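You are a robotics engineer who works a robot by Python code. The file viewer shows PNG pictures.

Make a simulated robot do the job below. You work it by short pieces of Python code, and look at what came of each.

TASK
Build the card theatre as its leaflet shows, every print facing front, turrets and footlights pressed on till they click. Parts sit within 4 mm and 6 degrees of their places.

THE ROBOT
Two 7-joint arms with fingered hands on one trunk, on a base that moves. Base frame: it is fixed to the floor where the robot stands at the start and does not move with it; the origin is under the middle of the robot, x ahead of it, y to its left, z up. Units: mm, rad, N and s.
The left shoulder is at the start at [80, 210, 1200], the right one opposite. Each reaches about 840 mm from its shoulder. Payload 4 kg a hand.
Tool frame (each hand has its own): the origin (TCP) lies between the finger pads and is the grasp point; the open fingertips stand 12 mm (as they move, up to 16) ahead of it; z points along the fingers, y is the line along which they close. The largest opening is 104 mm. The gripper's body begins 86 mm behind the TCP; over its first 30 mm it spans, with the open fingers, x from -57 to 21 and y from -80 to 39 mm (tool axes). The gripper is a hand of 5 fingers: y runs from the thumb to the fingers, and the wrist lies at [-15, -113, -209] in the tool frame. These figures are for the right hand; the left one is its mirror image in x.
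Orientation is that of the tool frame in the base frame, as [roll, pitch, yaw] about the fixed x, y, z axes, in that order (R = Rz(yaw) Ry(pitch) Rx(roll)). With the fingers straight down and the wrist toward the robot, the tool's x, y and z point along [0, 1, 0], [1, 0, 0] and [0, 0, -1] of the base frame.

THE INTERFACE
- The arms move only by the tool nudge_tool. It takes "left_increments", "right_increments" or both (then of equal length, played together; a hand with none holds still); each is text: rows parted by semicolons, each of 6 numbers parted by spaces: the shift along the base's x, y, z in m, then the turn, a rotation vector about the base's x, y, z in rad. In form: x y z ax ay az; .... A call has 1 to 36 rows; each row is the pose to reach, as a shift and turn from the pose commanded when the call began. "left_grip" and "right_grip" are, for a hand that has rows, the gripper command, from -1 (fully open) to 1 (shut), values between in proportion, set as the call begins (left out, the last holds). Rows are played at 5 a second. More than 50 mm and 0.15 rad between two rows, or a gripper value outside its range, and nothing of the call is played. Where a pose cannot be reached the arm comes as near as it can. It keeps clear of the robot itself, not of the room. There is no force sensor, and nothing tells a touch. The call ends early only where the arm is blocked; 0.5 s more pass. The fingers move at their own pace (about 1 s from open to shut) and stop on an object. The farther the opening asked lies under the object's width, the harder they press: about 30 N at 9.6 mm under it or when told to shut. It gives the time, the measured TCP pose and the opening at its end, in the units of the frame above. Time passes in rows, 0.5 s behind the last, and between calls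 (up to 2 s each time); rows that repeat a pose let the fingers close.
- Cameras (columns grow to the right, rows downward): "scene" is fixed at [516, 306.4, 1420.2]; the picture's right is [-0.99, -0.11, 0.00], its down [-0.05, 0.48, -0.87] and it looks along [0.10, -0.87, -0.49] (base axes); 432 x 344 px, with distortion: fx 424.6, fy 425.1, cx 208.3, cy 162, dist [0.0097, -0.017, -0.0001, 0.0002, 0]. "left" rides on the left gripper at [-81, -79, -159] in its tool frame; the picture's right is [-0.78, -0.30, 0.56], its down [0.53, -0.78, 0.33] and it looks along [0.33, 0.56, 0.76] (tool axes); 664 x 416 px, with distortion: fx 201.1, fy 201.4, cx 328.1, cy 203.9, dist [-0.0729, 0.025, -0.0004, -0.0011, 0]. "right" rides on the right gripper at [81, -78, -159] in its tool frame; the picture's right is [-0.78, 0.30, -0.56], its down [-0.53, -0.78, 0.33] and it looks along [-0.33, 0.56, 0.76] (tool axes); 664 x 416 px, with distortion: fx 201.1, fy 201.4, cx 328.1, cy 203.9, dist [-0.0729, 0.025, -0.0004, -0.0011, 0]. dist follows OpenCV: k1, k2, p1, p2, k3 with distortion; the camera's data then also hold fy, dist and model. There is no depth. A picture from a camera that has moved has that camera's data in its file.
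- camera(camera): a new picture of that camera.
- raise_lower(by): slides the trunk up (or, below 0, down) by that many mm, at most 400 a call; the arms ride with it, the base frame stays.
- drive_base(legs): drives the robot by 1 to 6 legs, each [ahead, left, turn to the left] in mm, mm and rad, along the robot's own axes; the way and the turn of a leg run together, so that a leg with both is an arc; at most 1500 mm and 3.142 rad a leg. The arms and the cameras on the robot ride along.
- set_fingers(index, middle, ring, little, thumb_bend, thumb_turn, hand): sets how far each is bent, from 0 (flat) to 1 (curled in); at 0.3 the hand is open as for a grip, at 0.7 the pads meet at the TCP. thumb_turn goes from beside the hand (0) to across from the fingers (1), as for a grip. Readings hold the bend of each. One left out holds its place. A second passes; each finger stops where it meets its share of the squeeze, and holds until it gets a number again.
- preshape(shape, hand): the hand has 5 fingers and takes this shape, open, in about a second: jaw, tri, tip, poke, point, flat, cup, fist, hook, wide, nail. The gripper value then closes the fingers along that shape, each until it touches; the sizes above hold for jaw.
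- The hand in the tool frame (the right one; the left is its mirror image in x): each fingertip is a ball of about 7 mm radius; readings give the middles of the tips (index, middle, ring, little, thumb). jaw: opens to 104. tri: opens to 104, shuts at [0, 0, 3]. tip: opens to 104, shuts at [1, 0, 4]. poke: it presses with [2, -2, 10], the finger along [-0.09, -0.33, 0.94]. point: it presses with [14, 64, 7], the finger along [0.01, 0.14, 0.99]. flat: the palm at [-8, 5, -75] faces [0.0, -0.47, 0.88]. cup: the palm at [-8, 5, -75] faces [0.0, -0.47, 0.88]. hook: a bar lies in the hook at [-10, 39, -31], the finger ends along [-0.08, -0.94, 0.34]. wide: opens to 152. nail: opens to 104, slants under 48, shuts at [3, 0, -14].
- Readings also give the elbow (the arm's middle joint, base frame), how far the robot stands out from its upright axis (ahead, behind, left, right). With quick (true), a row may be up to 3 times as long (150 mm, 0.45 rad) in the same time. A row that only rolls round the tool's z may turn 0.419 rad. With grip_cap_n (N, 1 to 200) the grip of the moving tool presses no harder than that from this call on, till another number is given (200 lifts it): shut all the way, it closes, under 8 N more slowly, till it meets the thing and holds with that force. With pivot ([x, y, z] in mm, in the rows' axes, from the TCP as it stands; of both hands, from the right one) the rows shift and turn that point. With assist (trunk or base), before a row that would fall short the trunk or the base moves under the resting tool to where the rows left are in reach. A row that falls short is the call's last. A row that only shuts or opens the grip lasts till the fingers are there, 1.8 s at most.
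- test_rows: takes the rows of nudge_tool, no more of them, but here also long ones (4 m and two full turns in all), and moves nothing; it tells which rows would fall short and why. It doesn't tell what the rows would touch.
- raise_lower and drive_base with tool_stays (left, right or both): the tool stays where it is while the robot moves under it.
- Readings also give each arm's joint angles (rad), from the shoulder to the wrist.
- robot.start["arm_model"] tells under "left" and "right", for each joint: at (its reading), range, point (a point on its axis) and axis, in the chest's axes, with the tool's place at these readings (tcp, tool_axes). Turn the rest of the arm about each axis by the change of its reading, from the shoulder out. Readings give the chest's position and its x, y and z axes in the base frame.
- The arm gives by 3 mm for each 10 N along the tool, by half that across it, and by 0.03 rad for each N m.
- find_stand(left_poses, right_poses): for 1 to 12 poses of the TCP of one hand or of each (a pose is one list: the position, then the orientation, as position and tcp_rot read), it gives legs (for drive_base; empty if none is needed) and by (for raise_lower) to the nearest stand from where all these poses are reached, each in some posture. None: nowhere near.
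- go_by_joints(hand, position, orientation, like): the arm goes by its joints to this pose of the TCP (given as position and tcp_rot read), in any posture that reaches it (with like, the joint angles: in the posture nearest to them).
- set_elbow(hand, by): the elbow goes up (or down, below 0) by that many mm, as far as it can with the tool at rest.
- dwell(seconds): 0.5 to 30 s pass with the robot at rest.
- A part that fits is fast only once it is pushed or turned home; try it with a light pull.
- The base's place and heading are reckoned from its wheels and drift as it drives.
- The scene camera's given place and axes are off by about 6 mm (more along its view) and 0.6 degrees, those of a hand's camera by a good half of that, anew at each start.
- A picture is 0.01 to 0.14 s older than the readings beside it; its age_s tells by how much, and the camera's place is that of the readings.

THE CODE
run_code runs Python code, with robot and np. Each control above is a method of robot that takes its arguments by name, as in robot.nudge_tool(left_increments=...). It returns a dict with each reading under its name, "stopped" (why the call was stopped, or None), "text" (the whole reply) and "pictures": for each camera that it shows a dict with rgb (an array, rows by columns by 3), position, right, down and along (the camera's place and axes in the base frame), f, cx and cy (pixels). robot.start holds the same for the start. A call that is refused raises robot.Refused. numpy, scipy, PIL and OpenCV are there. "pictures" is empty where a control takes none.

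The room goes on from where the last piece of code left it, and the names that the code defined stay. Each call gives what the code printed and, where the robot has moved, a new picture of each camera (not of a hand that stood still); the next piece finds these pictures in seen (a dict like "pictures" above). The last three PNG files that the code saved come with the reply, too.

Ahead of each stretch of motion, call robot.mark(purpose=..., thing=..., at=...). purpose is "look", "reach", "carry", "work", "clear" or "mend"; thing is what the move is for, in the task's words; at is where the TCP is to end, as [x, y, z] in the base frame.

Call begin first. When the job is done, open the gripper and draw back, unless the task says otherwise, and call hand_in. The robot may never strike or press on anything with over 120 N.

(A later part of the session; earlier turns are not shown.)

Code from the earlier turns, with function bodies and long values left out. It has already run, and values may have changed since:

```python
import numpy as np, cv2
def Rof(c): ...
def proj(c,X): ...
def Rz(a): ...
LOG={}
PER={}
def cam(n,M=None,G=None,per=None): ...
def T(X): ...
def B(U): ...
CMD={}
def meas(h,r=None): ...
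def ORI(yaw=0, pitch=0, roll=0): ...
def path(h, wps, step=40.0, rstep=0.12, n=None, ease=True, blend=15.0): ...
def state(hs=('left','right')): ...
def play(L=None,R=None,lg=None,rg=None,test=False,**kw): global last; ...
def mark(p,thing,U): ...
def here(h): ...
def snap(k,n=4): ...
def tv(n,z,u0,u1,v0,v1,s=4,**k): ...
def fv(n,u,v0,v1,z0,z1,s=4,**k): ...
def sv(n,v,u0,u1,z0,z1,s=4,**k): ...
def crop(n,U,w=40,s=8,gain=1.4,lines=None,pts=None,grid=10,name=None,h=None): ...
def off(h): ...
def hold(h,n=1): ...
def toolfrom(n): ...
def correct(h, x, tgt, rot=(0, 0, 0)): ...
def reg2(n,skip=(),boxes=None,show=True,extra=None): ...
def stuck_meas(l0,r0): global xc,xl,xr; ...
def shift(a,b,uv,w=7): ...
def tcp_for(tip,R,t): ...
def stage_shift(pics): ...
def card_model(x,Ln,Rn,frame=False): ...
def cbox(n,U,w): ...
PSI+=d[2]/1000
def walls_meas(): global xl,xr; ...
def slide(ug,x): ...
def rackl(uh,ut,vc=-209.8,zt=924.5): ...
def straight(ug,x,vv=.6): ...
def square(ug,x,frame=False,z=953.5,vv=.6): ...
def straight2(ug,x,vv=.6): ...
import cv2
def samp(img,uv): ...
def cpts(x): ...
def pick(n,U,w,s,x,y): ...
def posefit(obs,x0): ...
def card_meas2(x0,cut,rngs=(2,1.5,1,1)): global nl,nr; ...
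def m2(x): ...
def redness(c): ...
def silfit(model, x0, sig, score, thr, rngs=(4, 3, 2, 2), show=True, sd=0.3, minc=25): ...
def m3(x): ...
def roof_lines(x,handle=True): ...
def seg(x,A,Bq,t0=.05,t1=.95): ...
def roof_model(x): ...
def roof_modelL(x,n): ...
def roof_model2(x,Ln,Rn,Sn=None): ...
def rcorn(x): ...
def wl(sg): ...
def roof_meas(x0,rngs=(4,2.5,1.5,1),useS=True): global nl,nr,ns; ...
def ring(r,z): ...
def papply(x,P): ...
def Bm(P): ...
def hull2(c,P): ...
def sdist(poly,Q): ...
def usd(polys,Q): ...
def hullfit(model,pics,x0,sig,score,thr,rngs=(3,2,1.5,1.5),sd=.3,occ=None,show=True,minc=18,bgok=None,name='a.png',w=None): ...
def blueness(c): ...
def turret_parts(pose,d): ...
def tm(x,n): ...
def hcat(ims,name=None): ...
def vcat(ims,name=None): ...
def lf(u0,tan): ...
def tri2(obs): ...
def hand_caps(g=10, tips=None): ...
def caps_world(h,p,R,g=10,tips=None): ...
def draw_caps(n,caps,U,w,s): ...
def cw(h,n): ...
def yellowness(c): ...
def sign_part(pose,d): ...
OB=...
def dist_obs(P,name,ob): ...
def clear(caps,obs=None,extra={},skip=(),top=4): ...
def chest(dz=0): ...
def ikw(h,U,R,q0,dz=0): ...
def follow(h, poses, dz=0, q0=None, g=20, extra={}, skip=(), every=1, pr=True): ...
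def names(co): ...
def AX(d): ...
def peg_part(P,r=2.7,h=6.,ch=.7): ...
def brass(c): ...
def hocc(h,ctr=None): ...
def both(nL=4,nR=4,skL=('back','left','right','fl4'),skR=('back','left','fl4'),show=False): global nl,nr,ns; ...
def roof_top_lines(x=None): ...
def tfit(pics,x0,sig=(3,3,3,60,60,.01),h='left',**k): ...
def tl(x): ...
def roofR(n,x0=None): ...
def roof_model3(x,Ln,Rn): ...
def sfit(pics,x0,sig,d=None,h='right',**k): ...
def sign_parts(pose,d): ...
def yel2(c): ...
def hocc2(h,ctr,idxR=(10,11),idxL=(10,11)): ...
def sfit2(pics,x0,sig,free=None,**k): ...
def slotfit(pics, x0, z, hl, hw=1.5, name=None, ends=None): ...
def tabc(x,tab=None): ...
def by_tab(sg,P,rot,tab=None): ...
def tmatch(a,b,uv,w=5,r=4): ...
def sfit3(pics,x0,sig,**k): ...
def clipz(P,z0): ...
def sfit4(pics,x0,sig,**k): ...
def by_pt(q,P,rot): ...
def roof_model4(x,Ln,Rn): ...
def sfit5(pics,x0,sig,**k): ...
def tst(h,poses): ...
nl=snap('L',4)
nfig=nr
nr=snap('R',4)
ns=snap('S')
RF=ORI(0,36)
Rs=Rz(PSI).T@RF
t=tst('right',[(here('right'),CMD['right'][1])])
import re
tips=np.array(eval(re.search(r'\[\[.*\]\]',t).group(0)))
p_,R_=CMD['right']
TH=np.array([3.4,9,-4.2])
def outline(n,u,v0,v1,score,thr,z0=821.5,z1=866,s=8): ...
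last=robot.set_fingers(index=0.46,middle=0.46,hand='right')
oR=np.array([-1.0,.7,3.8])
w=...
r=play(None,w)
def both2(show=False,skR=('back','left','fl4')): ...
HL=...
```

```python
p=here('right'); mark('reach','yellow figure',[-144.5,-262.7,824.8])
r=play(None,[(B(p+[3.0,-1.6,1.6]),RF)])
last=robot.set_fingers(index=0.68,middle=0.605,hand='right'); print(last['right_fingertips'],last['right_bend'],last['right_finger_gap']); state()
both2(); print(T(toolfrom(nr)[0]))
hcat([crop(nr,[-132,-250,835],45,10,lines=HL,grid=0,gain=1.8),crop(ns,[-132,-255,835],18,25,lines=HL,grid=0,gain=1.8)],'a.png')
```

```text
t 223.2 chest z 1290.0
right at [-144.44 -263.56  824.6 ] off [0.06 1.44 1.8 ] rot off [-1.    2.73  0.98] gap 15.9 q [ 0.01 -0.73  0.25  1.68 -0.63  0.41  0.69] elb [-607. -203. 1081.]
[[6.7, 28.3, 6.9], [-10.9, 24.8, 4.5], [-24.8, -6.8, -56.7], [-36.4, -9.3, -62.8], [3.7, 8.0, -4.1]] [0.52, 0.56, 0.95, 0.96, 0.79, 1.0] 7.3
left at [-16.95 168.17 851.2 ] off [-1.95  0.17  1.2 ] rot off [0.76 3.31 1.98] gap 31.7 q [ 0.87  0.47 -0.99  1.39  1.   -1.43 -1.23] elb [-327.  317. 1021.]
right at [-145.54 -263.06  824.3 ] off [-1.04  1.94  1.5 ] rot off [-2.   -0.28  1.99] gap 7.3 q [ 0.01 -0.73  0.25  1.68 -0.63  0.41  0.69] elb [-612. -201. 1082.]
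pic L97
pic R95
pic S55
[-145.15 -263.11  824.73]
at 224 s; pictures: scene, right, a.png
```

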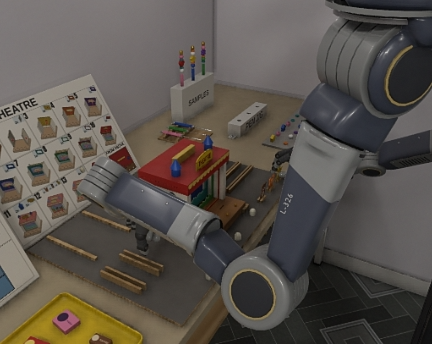

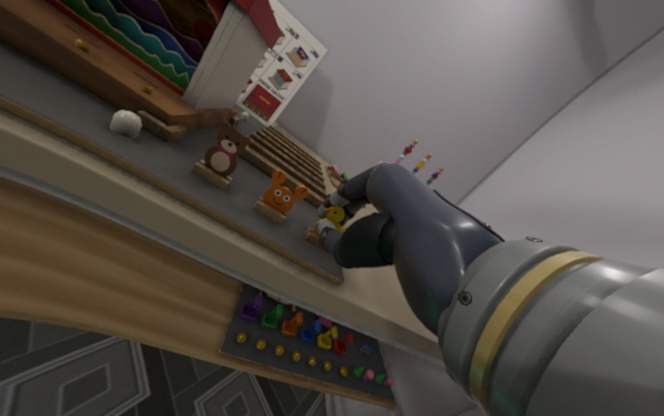

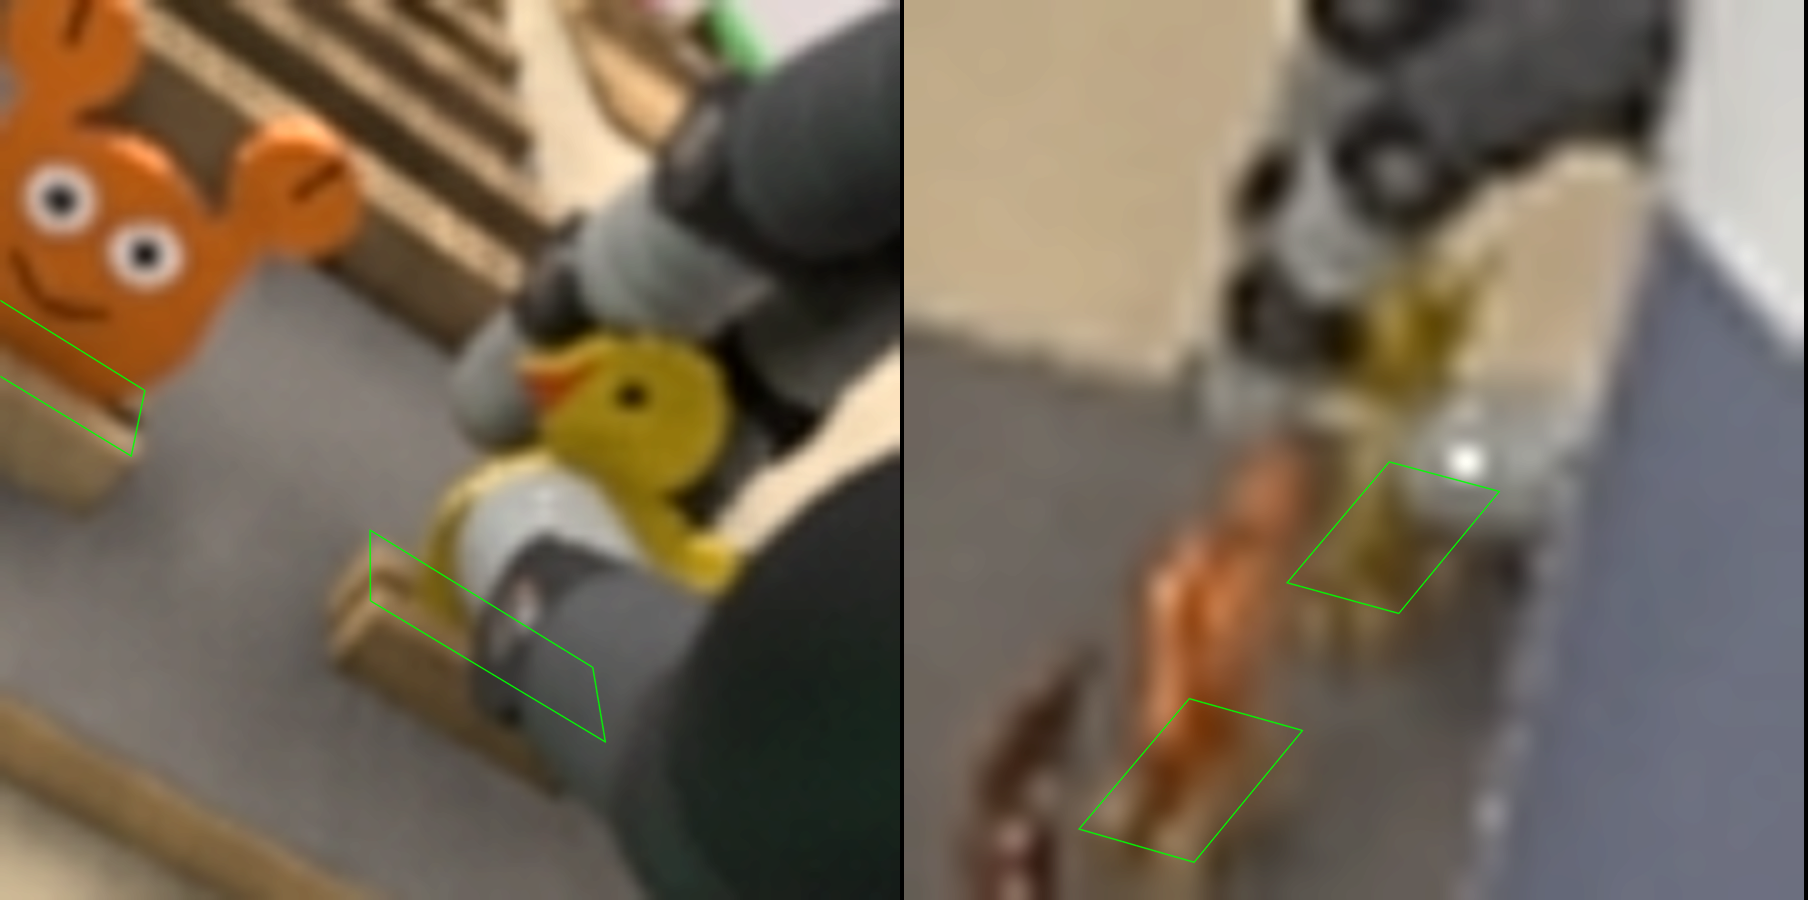

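```python
print(tst('right',[(here('right'),CMD['right'][1])]))
import inspect
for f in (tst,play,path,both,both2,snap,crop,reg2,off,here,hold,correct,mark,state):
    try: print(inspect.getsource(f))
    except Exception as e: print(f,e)
```

```text
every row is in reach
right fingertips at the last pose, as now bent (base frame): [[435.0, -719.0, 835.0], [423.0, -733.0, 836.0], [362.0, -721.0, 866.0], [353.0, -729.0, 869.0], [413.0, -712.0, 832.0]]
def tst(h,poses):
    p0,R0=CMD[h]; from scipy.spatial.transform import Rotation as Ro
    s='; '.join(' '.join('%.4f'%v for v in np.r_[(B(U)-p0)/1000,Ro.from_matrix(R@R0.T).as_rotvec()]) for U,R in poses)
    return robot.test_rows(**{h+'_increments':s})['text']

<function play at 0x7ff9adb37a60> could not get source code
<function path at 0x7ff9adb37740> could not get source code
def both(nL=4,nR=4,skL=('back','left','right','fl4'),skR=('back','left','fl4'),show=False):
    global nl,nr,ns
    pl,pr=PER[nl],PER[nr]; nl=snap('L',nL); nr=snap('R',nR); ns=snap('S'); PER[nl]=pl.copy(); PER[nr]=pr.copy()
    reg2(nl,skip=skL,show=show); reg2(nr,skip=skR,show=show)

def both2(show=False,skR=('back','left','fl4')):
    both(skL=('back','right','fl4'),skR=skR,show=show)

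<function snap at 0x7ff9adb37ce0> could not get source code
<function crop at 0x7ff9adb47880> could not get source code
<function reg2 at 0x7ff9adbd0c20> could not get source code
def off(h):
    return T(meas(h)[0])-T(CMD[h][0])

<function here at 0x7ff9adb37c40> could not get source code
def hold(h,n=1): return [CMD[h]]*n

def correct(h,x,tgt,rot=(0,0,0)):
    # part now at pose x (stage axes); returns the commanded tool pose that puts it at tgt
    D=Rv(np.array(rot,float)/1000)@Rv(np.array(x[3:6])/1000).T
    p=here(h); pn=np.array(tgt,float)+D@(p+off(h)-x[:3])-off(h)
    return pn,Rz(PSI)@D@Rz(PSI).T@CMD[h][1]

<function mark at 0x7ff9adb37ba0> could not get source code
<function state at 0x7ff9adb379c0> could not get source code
at 224 s; pictures: scene
```

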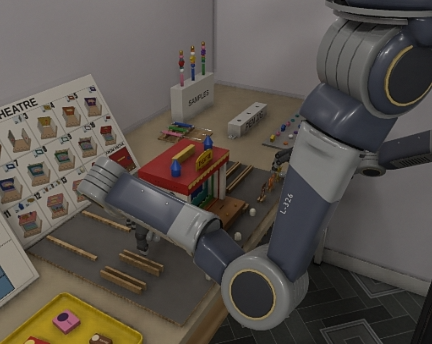

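```python
for p in [[435.0, -719.0, 835.0], [423.0, -733.0, 836.0], [362.0, -721.0, 866.0], [353.0, -729.0, 869.0], [413.0, -712.0, 832.0]]:
    print(T(np.array(p)).round(1))
print(here('right'),off('right'), meas('right'))
print(last.keys())
both2()
print(nl,nr,ns)
crop(nr,(-135,-265,835),w=50,s=8,name='a.png')
import inspect
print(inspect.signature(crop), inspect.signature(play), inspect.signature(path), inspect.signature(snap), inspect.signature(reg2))
```

```text
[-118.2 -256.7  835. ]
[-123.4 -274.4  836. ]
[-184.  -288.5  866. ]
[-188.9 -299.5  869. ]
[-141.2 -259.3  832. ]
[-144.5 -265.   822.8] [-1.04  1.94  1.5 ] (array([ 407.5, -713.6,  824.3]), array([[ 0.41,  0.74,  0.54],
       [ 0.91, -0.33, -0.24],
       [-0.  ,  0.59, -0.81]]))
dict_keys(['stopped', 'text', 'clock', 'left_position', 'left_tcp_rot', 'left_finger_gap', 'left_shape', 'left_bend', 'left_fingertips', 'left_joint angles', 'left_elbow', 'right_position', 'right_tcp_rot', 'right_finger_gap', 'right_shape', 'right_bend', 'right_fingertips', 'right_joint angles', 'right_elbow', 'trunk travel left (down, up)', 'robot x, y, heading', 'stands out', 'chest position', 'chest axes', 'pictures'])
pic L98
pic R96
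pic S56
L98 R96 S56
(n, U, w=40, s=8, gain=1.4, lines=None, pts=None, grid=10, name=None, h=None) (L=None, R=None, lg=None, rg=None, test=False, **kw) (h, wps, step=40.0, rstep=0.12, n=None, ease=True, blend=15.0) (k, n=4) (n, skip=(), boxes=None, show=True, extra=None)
at 224 s; pictures: a.png
```

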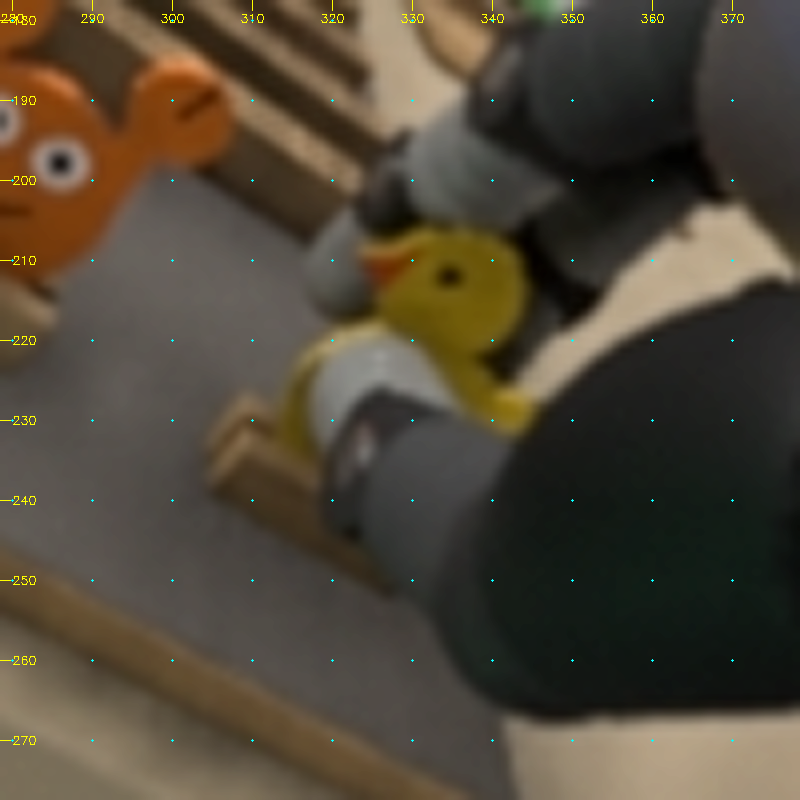

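```python
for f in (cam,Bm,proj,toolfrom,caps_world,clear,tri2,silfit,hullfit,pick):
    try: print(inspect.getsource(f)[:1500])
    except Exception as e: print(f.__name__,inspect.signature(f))
print(last['right_bend'],last['right_fingertips'])
crop(nr,(-135,-262,850),w=70,s=7,name='a.png',gain=1.8)
crop(nl,(-135,-262,850),w=30,s=14,name='b.png',gain=1.8)
crop(ns,(-135,-262,850),w=40,s=10,name='c.png',gain=1.8)
```

```text
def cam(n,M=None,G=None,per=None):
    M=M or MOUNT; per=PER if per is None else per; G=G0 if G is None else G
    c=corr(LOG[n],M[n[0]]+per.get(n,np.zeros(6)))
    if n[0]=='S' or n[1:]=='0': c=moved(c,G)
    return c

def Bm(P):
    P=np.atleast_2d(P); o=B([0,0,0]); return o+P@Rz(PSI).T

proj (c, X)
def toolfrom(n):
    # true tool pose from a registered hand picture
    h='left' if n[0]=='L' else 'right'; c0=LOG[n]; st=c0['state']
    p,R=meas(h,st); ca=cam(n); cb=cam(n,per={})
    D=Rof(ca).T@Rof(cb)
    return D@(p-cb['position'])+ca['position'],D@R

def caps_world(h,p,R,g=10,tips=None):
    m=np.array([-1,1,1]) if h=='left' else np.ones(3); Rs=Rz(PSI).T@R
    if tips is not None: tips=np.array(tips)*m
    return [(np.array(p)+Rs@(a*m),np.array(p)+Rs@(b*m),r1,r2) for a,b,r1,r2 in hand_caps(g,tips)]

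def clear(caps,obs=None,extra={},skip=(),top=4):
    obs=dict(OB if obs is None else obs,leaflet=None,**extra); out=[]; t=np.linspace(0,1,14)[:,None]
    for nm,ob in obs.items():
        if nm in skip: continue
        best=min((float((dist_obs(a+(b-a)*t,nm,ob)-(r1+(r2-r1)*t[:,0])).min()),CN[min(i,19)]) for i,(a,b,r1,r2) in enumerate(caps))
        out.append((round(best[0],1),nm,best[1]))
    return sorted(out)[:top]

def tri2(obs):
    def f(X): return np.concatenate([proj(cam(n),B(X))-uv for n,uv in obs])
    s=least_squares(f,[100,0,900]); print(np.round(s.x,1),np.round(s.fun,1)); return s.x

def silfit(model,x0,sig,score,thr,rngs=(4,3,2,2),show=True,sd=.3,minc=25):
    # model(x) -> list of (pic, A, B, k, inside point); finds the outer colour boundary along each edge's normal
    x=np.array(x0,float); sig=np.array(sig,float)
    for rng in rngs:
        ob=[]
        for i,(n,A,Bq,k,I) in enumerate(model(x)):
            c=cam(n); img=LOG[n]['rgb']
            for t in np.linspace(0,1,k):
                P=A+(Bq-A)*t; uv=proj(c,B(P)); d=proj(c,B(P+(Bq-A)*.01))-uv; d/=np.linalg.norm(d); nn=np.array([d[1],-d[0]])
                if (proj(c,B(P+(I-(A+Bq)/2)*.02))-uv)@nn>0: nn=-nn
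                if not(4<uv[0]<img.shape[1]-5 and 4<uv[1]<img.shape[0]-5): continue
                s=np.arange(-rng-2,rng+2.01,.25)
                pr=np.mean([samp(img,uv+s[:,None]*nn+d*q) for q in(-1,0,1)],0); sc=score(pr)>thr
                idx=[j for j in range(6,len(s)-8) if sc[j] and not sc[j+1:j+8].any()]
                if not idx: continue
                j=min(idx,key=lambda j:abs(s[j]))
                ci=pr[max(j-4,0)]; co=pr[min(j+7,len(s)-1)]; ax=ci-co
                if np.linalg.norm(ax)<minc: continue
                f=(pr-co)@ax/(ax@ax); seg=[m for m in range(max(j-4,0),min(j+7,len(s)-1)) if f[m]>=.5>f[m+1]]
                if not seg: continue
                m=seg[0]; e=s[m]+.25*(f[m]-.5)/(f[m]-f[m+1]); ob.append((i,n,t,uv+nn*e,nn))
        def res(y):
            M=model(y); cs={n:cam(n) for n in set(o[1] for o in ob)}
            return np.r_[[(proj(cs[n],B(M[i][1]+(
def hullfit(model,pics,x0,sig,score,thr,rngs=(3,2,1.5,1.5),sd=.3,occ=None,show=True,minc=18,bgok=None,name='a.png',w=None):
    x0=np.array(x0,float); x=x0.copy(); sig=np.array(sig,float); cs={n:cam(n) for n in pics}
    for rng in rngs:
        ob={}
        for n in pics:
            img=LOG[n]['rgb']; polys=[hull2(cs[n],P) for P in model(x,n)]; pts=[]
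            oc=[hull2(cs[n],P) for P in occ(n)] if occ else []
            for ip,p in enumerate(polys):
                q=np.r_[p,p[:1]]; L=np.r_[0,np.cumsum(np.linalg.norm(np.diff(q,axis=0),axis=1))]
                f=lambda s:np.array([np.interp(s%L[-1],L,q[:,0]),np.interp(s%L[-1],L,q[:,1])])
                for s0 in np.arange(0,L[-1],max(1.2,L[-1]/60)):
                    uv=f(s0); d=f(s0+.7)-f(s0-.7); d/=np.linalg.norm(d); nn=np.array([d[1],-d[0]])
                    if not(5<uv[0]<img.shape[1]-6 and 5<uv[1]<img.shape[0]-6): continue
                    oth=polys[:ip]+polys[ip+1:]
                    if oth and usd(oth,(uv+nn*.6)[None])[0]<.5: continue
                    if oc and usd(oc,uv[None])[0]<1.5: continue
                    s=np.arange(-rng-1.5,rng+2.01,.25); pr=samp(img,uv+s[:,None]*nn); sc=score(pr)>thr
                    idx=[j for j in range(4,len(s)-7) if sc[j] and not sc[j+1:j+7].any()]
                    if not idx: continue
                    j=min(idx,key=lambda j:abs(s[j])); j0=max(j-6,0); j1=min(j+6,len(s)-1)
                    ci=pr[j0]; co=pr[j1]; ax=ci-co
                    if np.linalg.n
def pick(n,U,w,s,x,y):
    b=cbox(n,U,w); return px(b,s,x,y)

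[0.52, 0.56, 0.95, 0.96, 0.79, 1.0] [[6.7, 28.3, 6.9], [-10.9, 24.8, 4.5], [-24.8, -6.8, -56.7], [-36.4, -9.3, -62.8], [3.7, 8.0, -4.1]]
at 224 s; pictures: a.png, b.png, c.png
```

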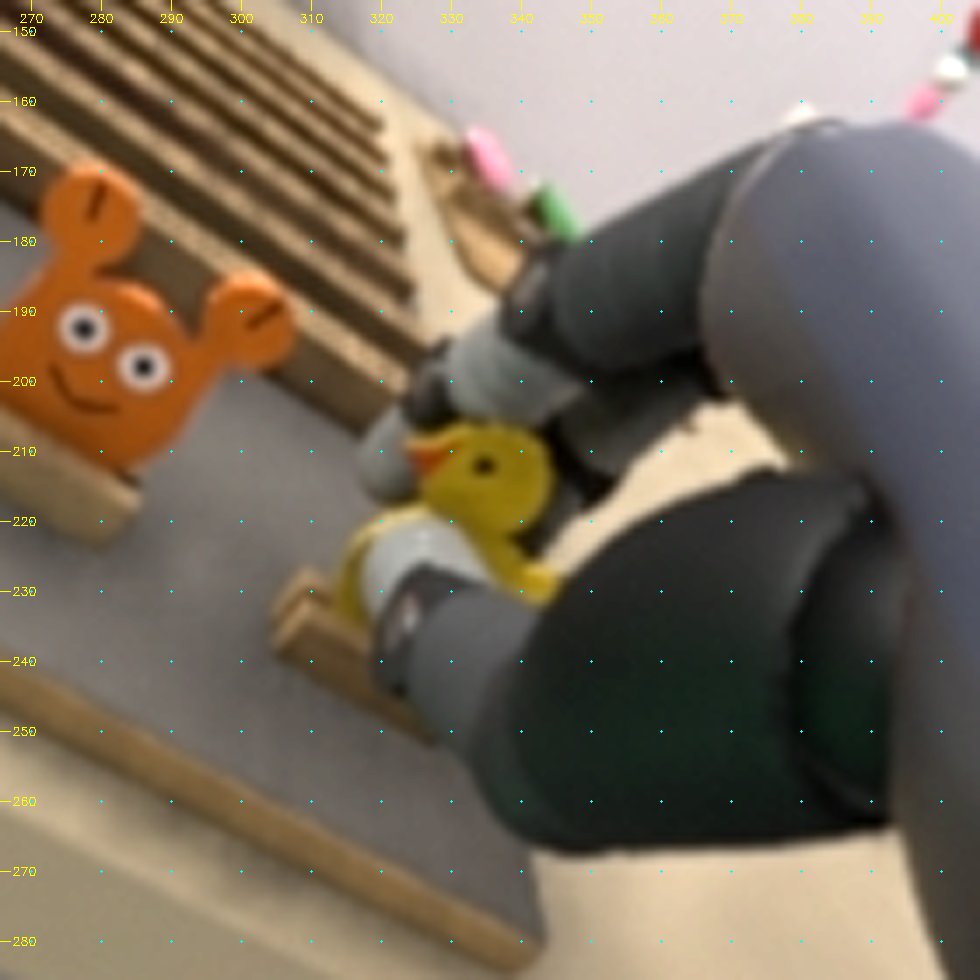

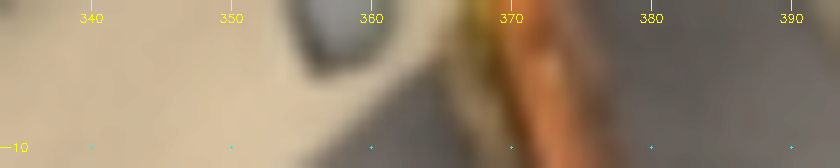

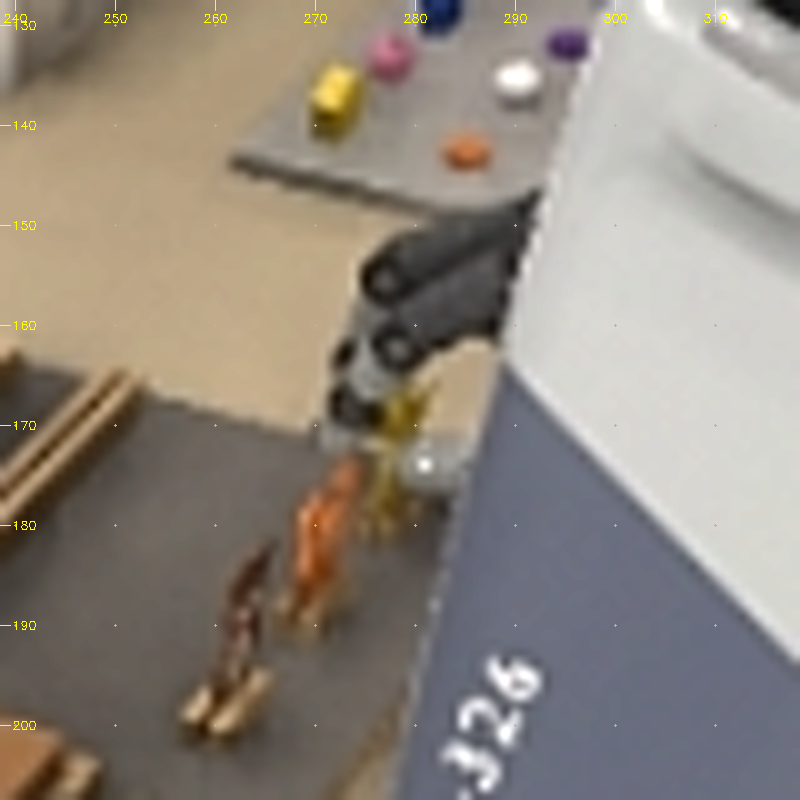

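```python
def ray(n,uv):
    c=cam(n)
    from scipy.optimize import least_squares as ls
    Rm=Rof(c)
    f=lambda ab: proj(c,c['position']+100*(Rm.T@np.r_[ab,1]))-np.array(uv,float)
    ab=ls(f,[0,0]).x; d=Rm.T@np.r_[ab,1]
    return c['position'],d/np.linalg.norm(d)
pT,RT=toolfrom(nr)
print(T(pT))
def onx(n,uv,x):
    pT,RT=toolfrom(n); o,d=ray(n,uv); o2=RT.T@(o-pT); d2=RT.T@d; t=(x-o2[0])/d2[0]; q=o2+t*d2
    return q.round(1),T(pT+RT@q).round(1)
for nm,uv,x in [('tip',(321.5,212),6.5),('DIPhub',(326,200),14),('DIPc',(328,202),6.5),('PIPhub',(340.5,186.5),15),('PIPc',(343,190),6.5),('thumb',(325,227),3.7)]:
    print(nm,onx(nr,uv,x))
for tp in last['right_fingertips']:
    P=pT+RT@np.array(tp); print(T(P).round(1),proj(cam(nr),P).round(1),proj(cam(ns),P).round(1))
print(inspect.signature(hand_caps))
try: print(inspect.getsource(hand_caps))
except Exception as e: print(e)
for a in hand_caps(10,np.array(last['right_fingertips'])): print(np.round(a[0]),np.round(a[1]),a[2],a[3])
```

```text
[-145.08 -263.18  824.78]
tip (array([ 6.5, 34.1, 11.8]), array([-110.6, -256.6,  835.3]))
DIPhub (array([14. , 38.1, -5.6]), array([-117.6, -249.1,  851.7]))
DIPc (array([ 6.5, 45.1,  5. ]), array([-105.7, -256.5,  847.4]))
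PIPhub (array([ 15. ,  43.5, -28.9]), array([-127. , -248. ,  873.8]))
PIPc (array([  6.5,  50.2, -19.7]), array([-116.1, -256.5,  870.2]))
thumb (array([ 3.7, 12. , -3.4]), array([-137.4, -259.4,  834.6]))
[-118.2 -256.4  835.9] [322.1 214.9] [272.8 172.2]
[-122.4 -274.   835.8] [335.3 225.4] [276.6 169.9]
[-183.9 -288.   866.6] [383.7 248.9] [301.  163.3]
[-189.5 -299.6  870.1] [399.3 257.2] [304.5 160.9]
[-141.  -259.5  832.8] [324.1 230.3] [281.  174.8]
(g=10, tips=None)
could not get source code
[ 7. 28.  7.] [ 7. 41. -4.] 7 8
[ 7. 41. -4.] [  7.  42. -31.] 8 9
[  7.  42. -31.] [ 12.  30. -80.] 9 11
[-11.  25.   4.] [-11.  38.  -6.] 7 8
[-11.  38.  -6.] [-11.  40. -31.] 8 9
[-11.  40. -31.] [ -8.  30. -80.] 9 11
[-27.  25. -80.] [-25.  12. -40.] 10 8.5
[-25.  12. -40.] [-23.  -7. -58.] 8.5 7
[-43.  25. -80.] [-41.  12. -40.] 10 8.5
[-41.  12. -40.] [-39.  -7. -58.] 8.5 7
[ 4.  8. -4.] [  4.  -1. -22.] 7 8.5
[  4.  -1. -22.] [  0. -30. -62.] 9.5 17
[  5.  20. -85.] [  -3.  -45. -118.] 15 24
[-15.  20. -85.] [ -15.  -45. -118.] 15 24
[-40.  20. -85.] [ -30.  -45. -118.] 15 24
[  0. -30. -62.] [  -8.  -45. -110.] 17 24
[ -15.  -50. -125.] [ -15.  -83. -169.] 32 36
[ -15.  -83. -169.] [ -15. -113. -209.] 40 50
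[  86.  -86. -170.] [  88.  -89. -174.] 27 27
at 224 s; pictures: none, as the robot has not moved
```

```python
for nm,a,b in [('DIP lower',(326,200),(273.7,168)),('PIP lower',(340.5,186.5),(278.3,162)),('DIP upper',(326,200),(273,163)),('PIP upper',(340.5,186.5),(276.7,155)),('head',(336,214),(278.7,168.5)),('thumb',(326.3,228.3),(281.2,174.5))]:
    print(nm); tri2([(nr,np.array(a)),(ns,np.array(b))])
print([k for k in LOG][-12:])
a=crop('S55',(-130,-262,850),w=22,s=18,gain=1.8)
b=crop('S54',(-130,-262,850),w=22,s=18,gain=1.8)
print(type(a))
```

```text
DIP lower
[-122.9 -247.3  853.5] [ 0.2 -0.1 -0.1  0.5]
PIP lower
[-134.7 -245.3  875.5] [ 0.2 -0.1 -0.2  0.7]
DIP upper
[-117.9 -249.8  853.4] [ 1.6 -0.7 -0.8  4.7]
PIP upper
[-123.9 -250.3  875. ] [ 2.1 -0.8 -1.7  6.1]
head
[-132.4 -261.1  850.3] [-0.1  0.   0.1 -0.3]
thumb
[-141.5 -259.4  835.9] [-0.2  0.1  0.  -0.6]
['S52', 'R93', 'S53', 'L96', 'R94', 'S54', 'L97', 'R95', 'S55', 'L98', 'R96', 'S56']
<class 'numpy.ndarray'>
at 224 s; pictures: none, as the robot has not moved
```

```python
def onv(n,uv,v):
    o,d=ray(n,uv); o2=T(o); d2=Rz(PSI).T@d; t=(v-o2[1])/d2[1]; return (o2+t*d2).round(1)
print('mid DIP',onv(ns,(273,163),-266),'PIP',onv(ns,(276.7,155),-266))
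Rs=Rz(PSI).T@RT
for nm,P in [('iDIP',(-122.9,-255.3,853.5)),('iPIP',(-134.7,-254.3,875.5)),('mDIP',onv(ns,(273,163),-266)-[0,8,0]),('mPIP',onv(ns,(276.7,155),-266)-[0,8,0])]:
    print(nm,(Rs.T@(np.array(P)-T(pT))).round(1))
for k,v in OB.items(): print(k,v)
crop('R92',(-40,0,890),w=110,s=4,name='a.png',gain=1.6)
crop(nl,(-60,20,880),w=150,s=3,name='b.png',gain=1.6)
```

```text
mid DIP [-113.  -266.   858.7] PIP [-121.6 -266.   885.6]
iDIP [  7.8  34.9 -10.1]
iPIP [  8.8  38.3 -34.9]
mDIP [-11.   45.9  -8.5]
mPIP [-11.   54.8 -35.3]
roof ([-64.5, -91.5, 939], [64.5, 92, 964])
handle ([0, -40, 964], [12.5, 41, 982])
body ([-49, -72.5, 833], [60, 72.5, 950])
wallL ([-60, 72.5, 833], [60, 86.6, 950])
wallR ([-60, -86.6, 833], [60, -72.5, 950])
stage ([-111.5, -94.6, 811], [68, 94.6, 832.8])
mat ([-400, -600, 700], [240, 600, 811.4])
turR ([-33, -79, 964], [-9, -55, 1001.5])
turL ([-31, 57, 964], [-7, 81, 1001.5])
sign ([-52, -36, 964], [-46, 35, 994])
at 224 s; pictures: a.png, b.png
```

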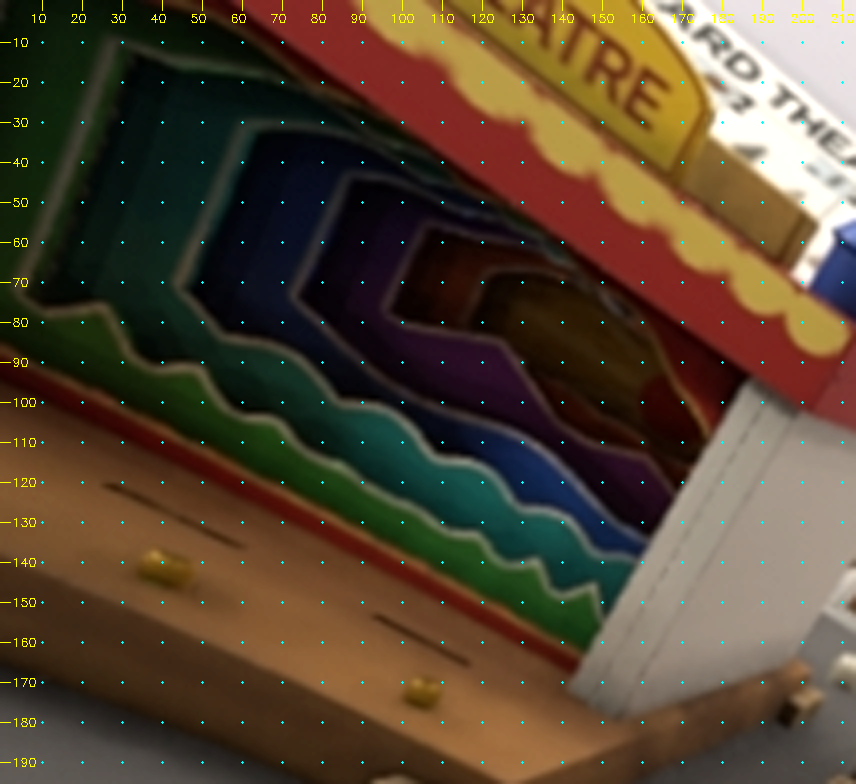

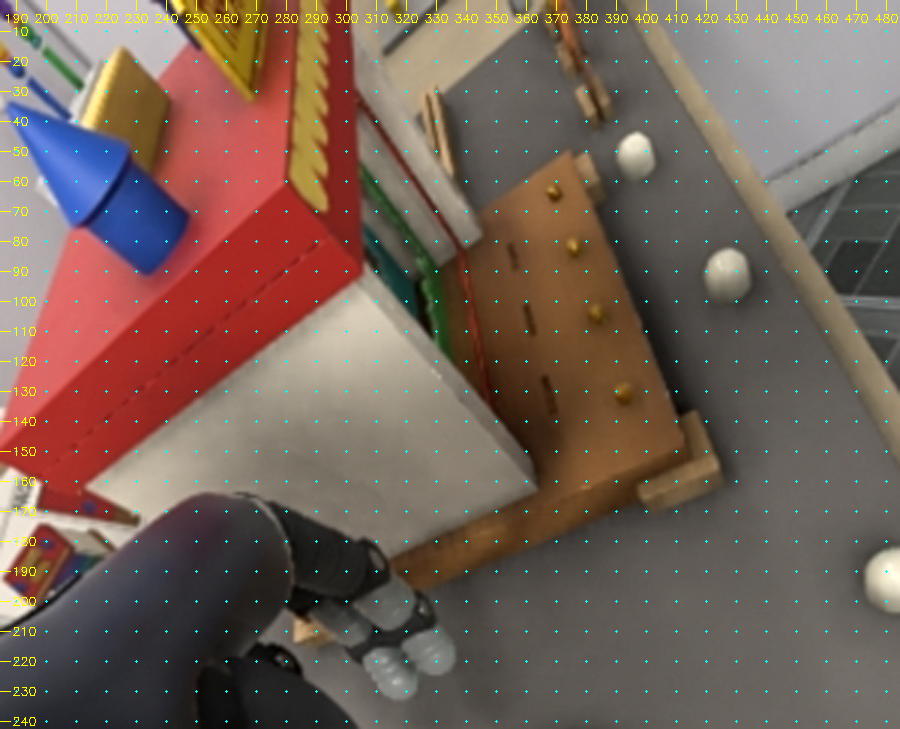

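```python
tri2([(nr,np.array((347,213.))),(ns,np.array((276.7,155)))])
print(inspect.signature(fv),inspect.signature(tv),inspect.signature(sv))
def rect_u(n,u,v0,v1,z0,z1,s=4,gain=1.8):
    vs=np.arange(v1,v0,-1/s); zs=np.arange(z1,z0,-1/s); V,Z=np.meshgrid(vs,zs)
    P=np.stack([np.full(V.size,u),V.ravel(),Z.ravel()],1); uv=proj(cam(n),Bm(P))
    im=cv2.remap(LOG[n]['rgb'],uv[:,0].reshape(V.shape).astype(np.float32),uv[:,1].reshape(V.shape).astype(np.float32),cv2.INTER_CUBIC)
    im=np.clip(im.astype(float)*gain,0,255).astype(np.uint8)
    for v in range(int(np.ceil(v0/10))*10,int(v1),10):
        x=int((v1-v)*s); cv2.line(im,(x,0),(x,6),(255,255,0),1); cv2.putText(im,str(v),(x-10,18),0,.35,(255,255,0),1)
        for z in range(int(np.ceil(z0/10))*10,int(z1),10): cv2.circle(im,(x,int((z1-z)*s)),1,(0,255,255),-1)
    for z in range(int(np.ceil(z0/10))*10,int(z1),10):
        y=int((z1-z)*s); cv2.putText(im,str(z),(2,y+4),0,.35,(255,255,0),1)
    return im
from PIL import Image
Image.fromarray(np.vstack([rect_u('R92',-48,-100,100,825,970),rect_u(nr,-48,-100,100,825,970)])).save('a.png')
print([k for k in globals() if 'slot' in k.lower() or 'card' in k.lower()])
```

```text
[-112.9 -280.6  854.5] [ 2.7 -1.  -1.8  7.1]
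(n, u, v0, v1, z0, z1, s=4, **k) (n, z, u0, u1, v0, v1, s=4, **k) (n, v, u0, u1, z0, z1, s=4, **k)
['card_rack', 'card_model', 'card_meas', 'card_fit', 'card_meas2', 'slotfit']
at 224 s; pictures: a.png
```

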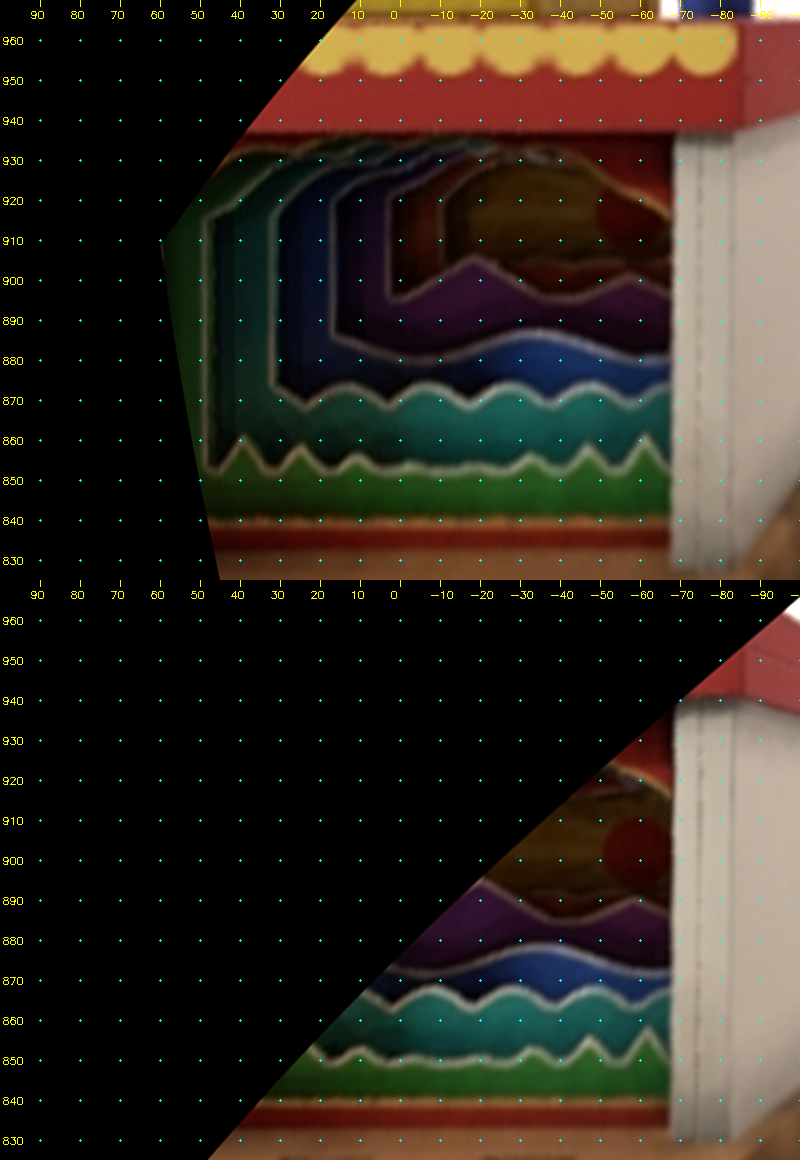

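```python
tri2([(nr,np.array((347,213.))),(ns,np.array((273,163)))])
ims=[]
for n in ['S52','S53','S54','S55']:
    st=LOG[n]['state']; print(n,st['clock'],T(meas('right',st)[0]).round(1),st['right_bend'],st['right_fingertips'][:2],st['right_fingertips'][4])
    ims.append(crop(n,(-130,-262,860),w=24,s=10,gain=1.8))
Image.fromarray(np.vstack([np.hstack(ims[:2]),np.hstack(ims[2:])])).save('a.png')
ims=[crop(n,(-130,-262,850),w=45,s=7,gain=1.8) for n in ['R93','R94','R95']]
Image.fromarray(np.hstack(ims)).save('b.png')
```

```text
[-107.4 -281.7  850. ] [-0.1  0.   0.  -0.1]
S52 218.3 [-146.9 -263.7  908.9] [0.64, 0.65, 0.95, 0.96, 0.64, 1.0] [[8.7, 14.0, 4.4], [-7.3, 14.1, 2.5]] [0.6, -15.1, 3.1]
S53 219.6 [-146.9 -263.8  908.8] [0.57, 0.57, 0.95, 0.96, 0.78, 1.0] [[5.3, 24.2, 3.0], [-10.9, 24.6, 3.9]] [3.4, 9.0, -4.2]
S54 222.5 [-147.7 -260.9  823.1] [0.46, 0.46, 0.95, 0.96, 0.8, 1.0] [[6.6, 37.8, 4.3], [-10.9, 37.7, 4.0]] [3.4, 9.0, -4.2]
S55 224.5 [-145.5 -263.1  824.3] [0.52, 0.56, 0.95, 0.96, 0.79, 1.0] [[6.7, 28.3, 6.9], [-10.9, 24.8, 4.5]] [3.7, 8.0, -4.1]
at 224 s; pictures: a.png, b.png
```

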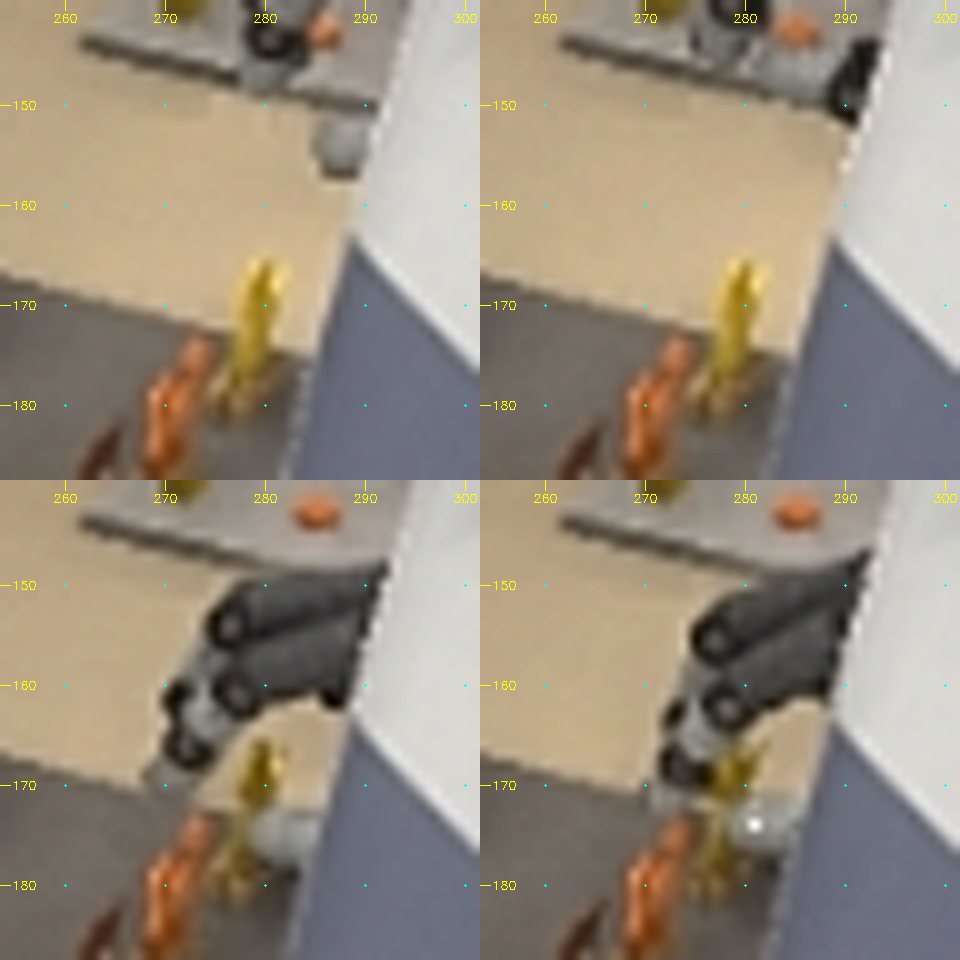

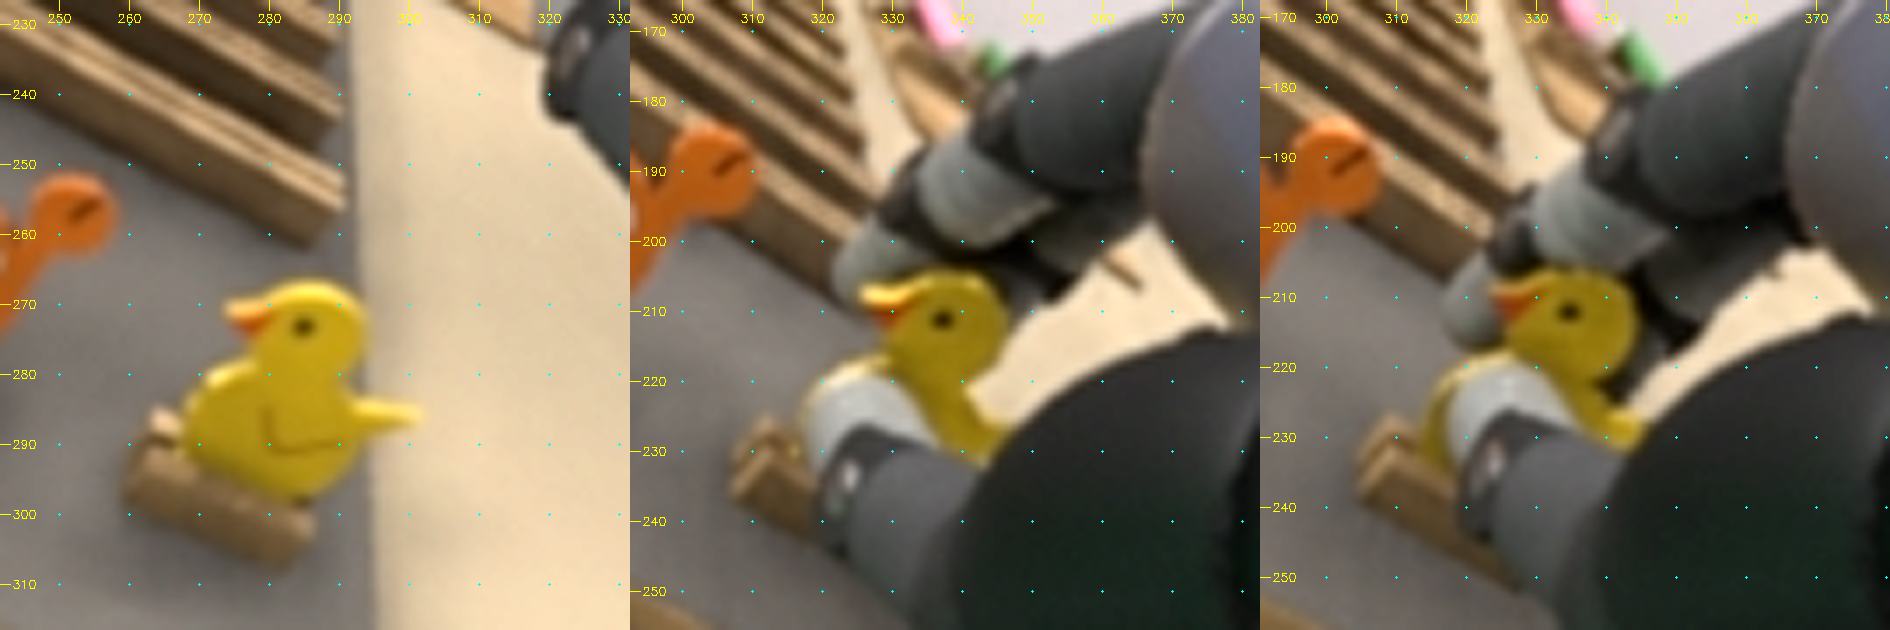

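```python
def RS(R): return Rz(PSI).T@R
th=np.array([3.7,8.0,-4.1]); p0=here('right'); R0=CMD['right'][1]
R25=ORI(0,25); piv=p0+RS(R0)@th
U=piv-RS(R25)@th+[0.5,0,1.0]
print(U, tst('right',[(U,R25),(U+[0,0,35],R25),((-120,48,860),R25),((-85,48,850),R25),((-85,48,836),R25)]))
mark('reach','duck figure',U)
last=play(R=path('right',[(U,R25)],n=3)+[(B(U),R25)]*2)
print(last['right_bend'],last['right_fingertips'],off('right'))
both2(); crop(nr,(-130,-262,845),w=45,s=9,gain=1.8,name='a.png')
```

```text
[-145.46 -265.    824.72] every row is in reach
right fingertips at the last pose, as now bent (base frame): [[619.0, -458.0, 843.0], [608.0, -473.0, 845.0], [552.0, -464.0, 886.0], [544.0, -472.0, 890.0], [597.0, -452.0, 845.0]]
t 225.8 chest z 1290.0
right at [-146.43 -262.04  826.4 ] off [-0.98  2.96  1.68] rot off [ 3.   -1.27 -4.02] gap 3.2 q [-0.33 -0.8   0.32  1.83 -0.63  0.01  0.89] elb [-611. -281. 1097.]
[0.55, 0.59, 0.95, 0.96, 0.79, 1.0] [[6.8, 24.4, 6.0], [-11.3, 21.5, 5.4], [-24.8, -6.8, -56.7], [-36.4, -9.3, -62.8], [2.6, 10.2, -5.2]] [-0.98  2.96  1.68]
pic L99
pic R97
pic S57
at 226 s; pictures: scene, right, a.png
```

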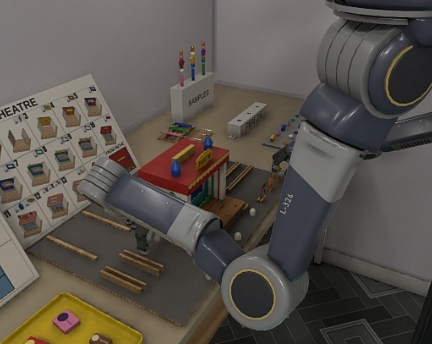

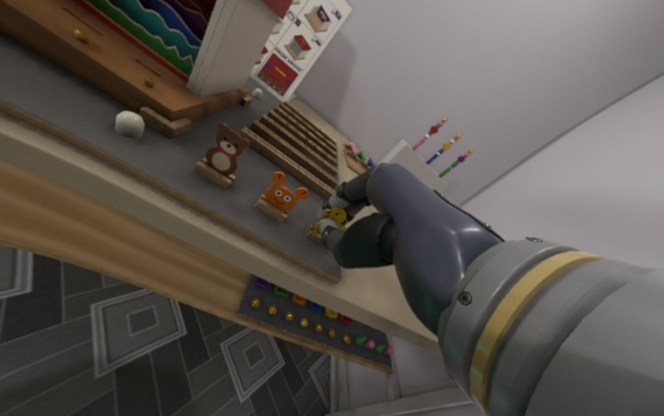

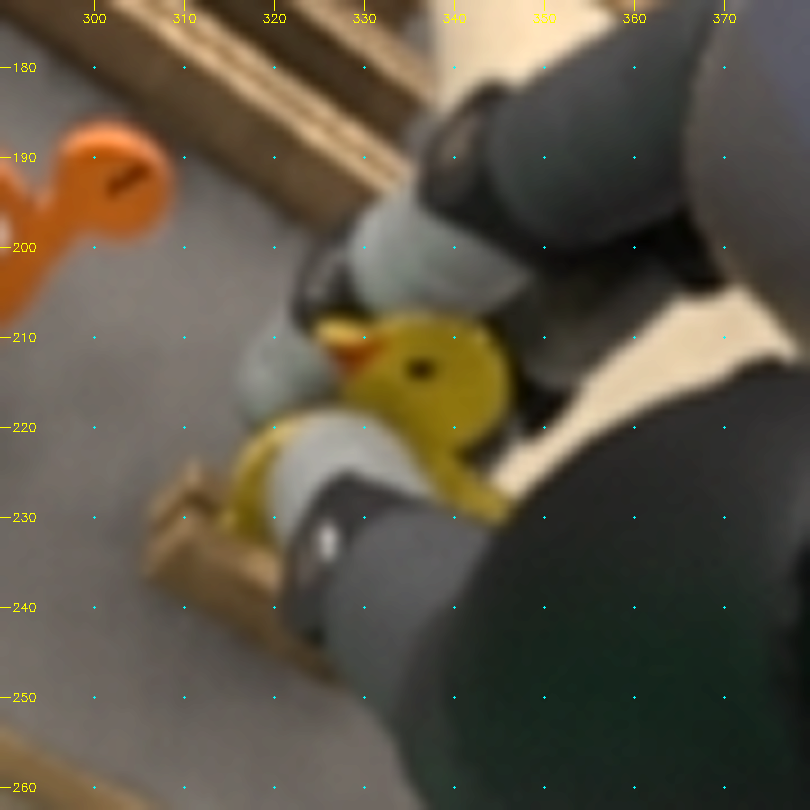

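```python
p0=here('right'); U=p0+[0,0,45]
mark('carry','duck figure',U)
last=play(R=[(B(p0+[0,0,dz]),R25) for dz in (4,10,19,31,41,45)])
print(last['right_bend'],last['right_fingertips'],off('right'))
both2(); crop(nr,(-130,-262,885),w=45,s=9,gain=1.8,name='a.png'); crop(ns,(-130,-262,865),w=30,s=14,gain=1.8,name='b.png')
```

```text
t 227.6 chest z 1290.0
right at [-145.97 -263.81  872.6 ] off [-0.51  1.19  2.88] rot off [ 3.   -2.26 -2.02] gap 0.3 q [-0.45 -0.9   0.36  2.   -0.56 -0.11  0.92] elb [-618. -315. 1116.]
[0.59, 0.59, 0.95, 0.96, 0.77, 1.0] [[6.7, 19.5, 6.2], [-11.1, 21.1, 4.7], [-24.8, -6.8, -56.7], [-36.4, -9.3, -62.8], [3.6, 8.6, -3.6]] [-0.51  1.19  2.88]
pic L100
pic R98
pic S58
at 228 s; pictures: scene, right, a.png, b.png
```

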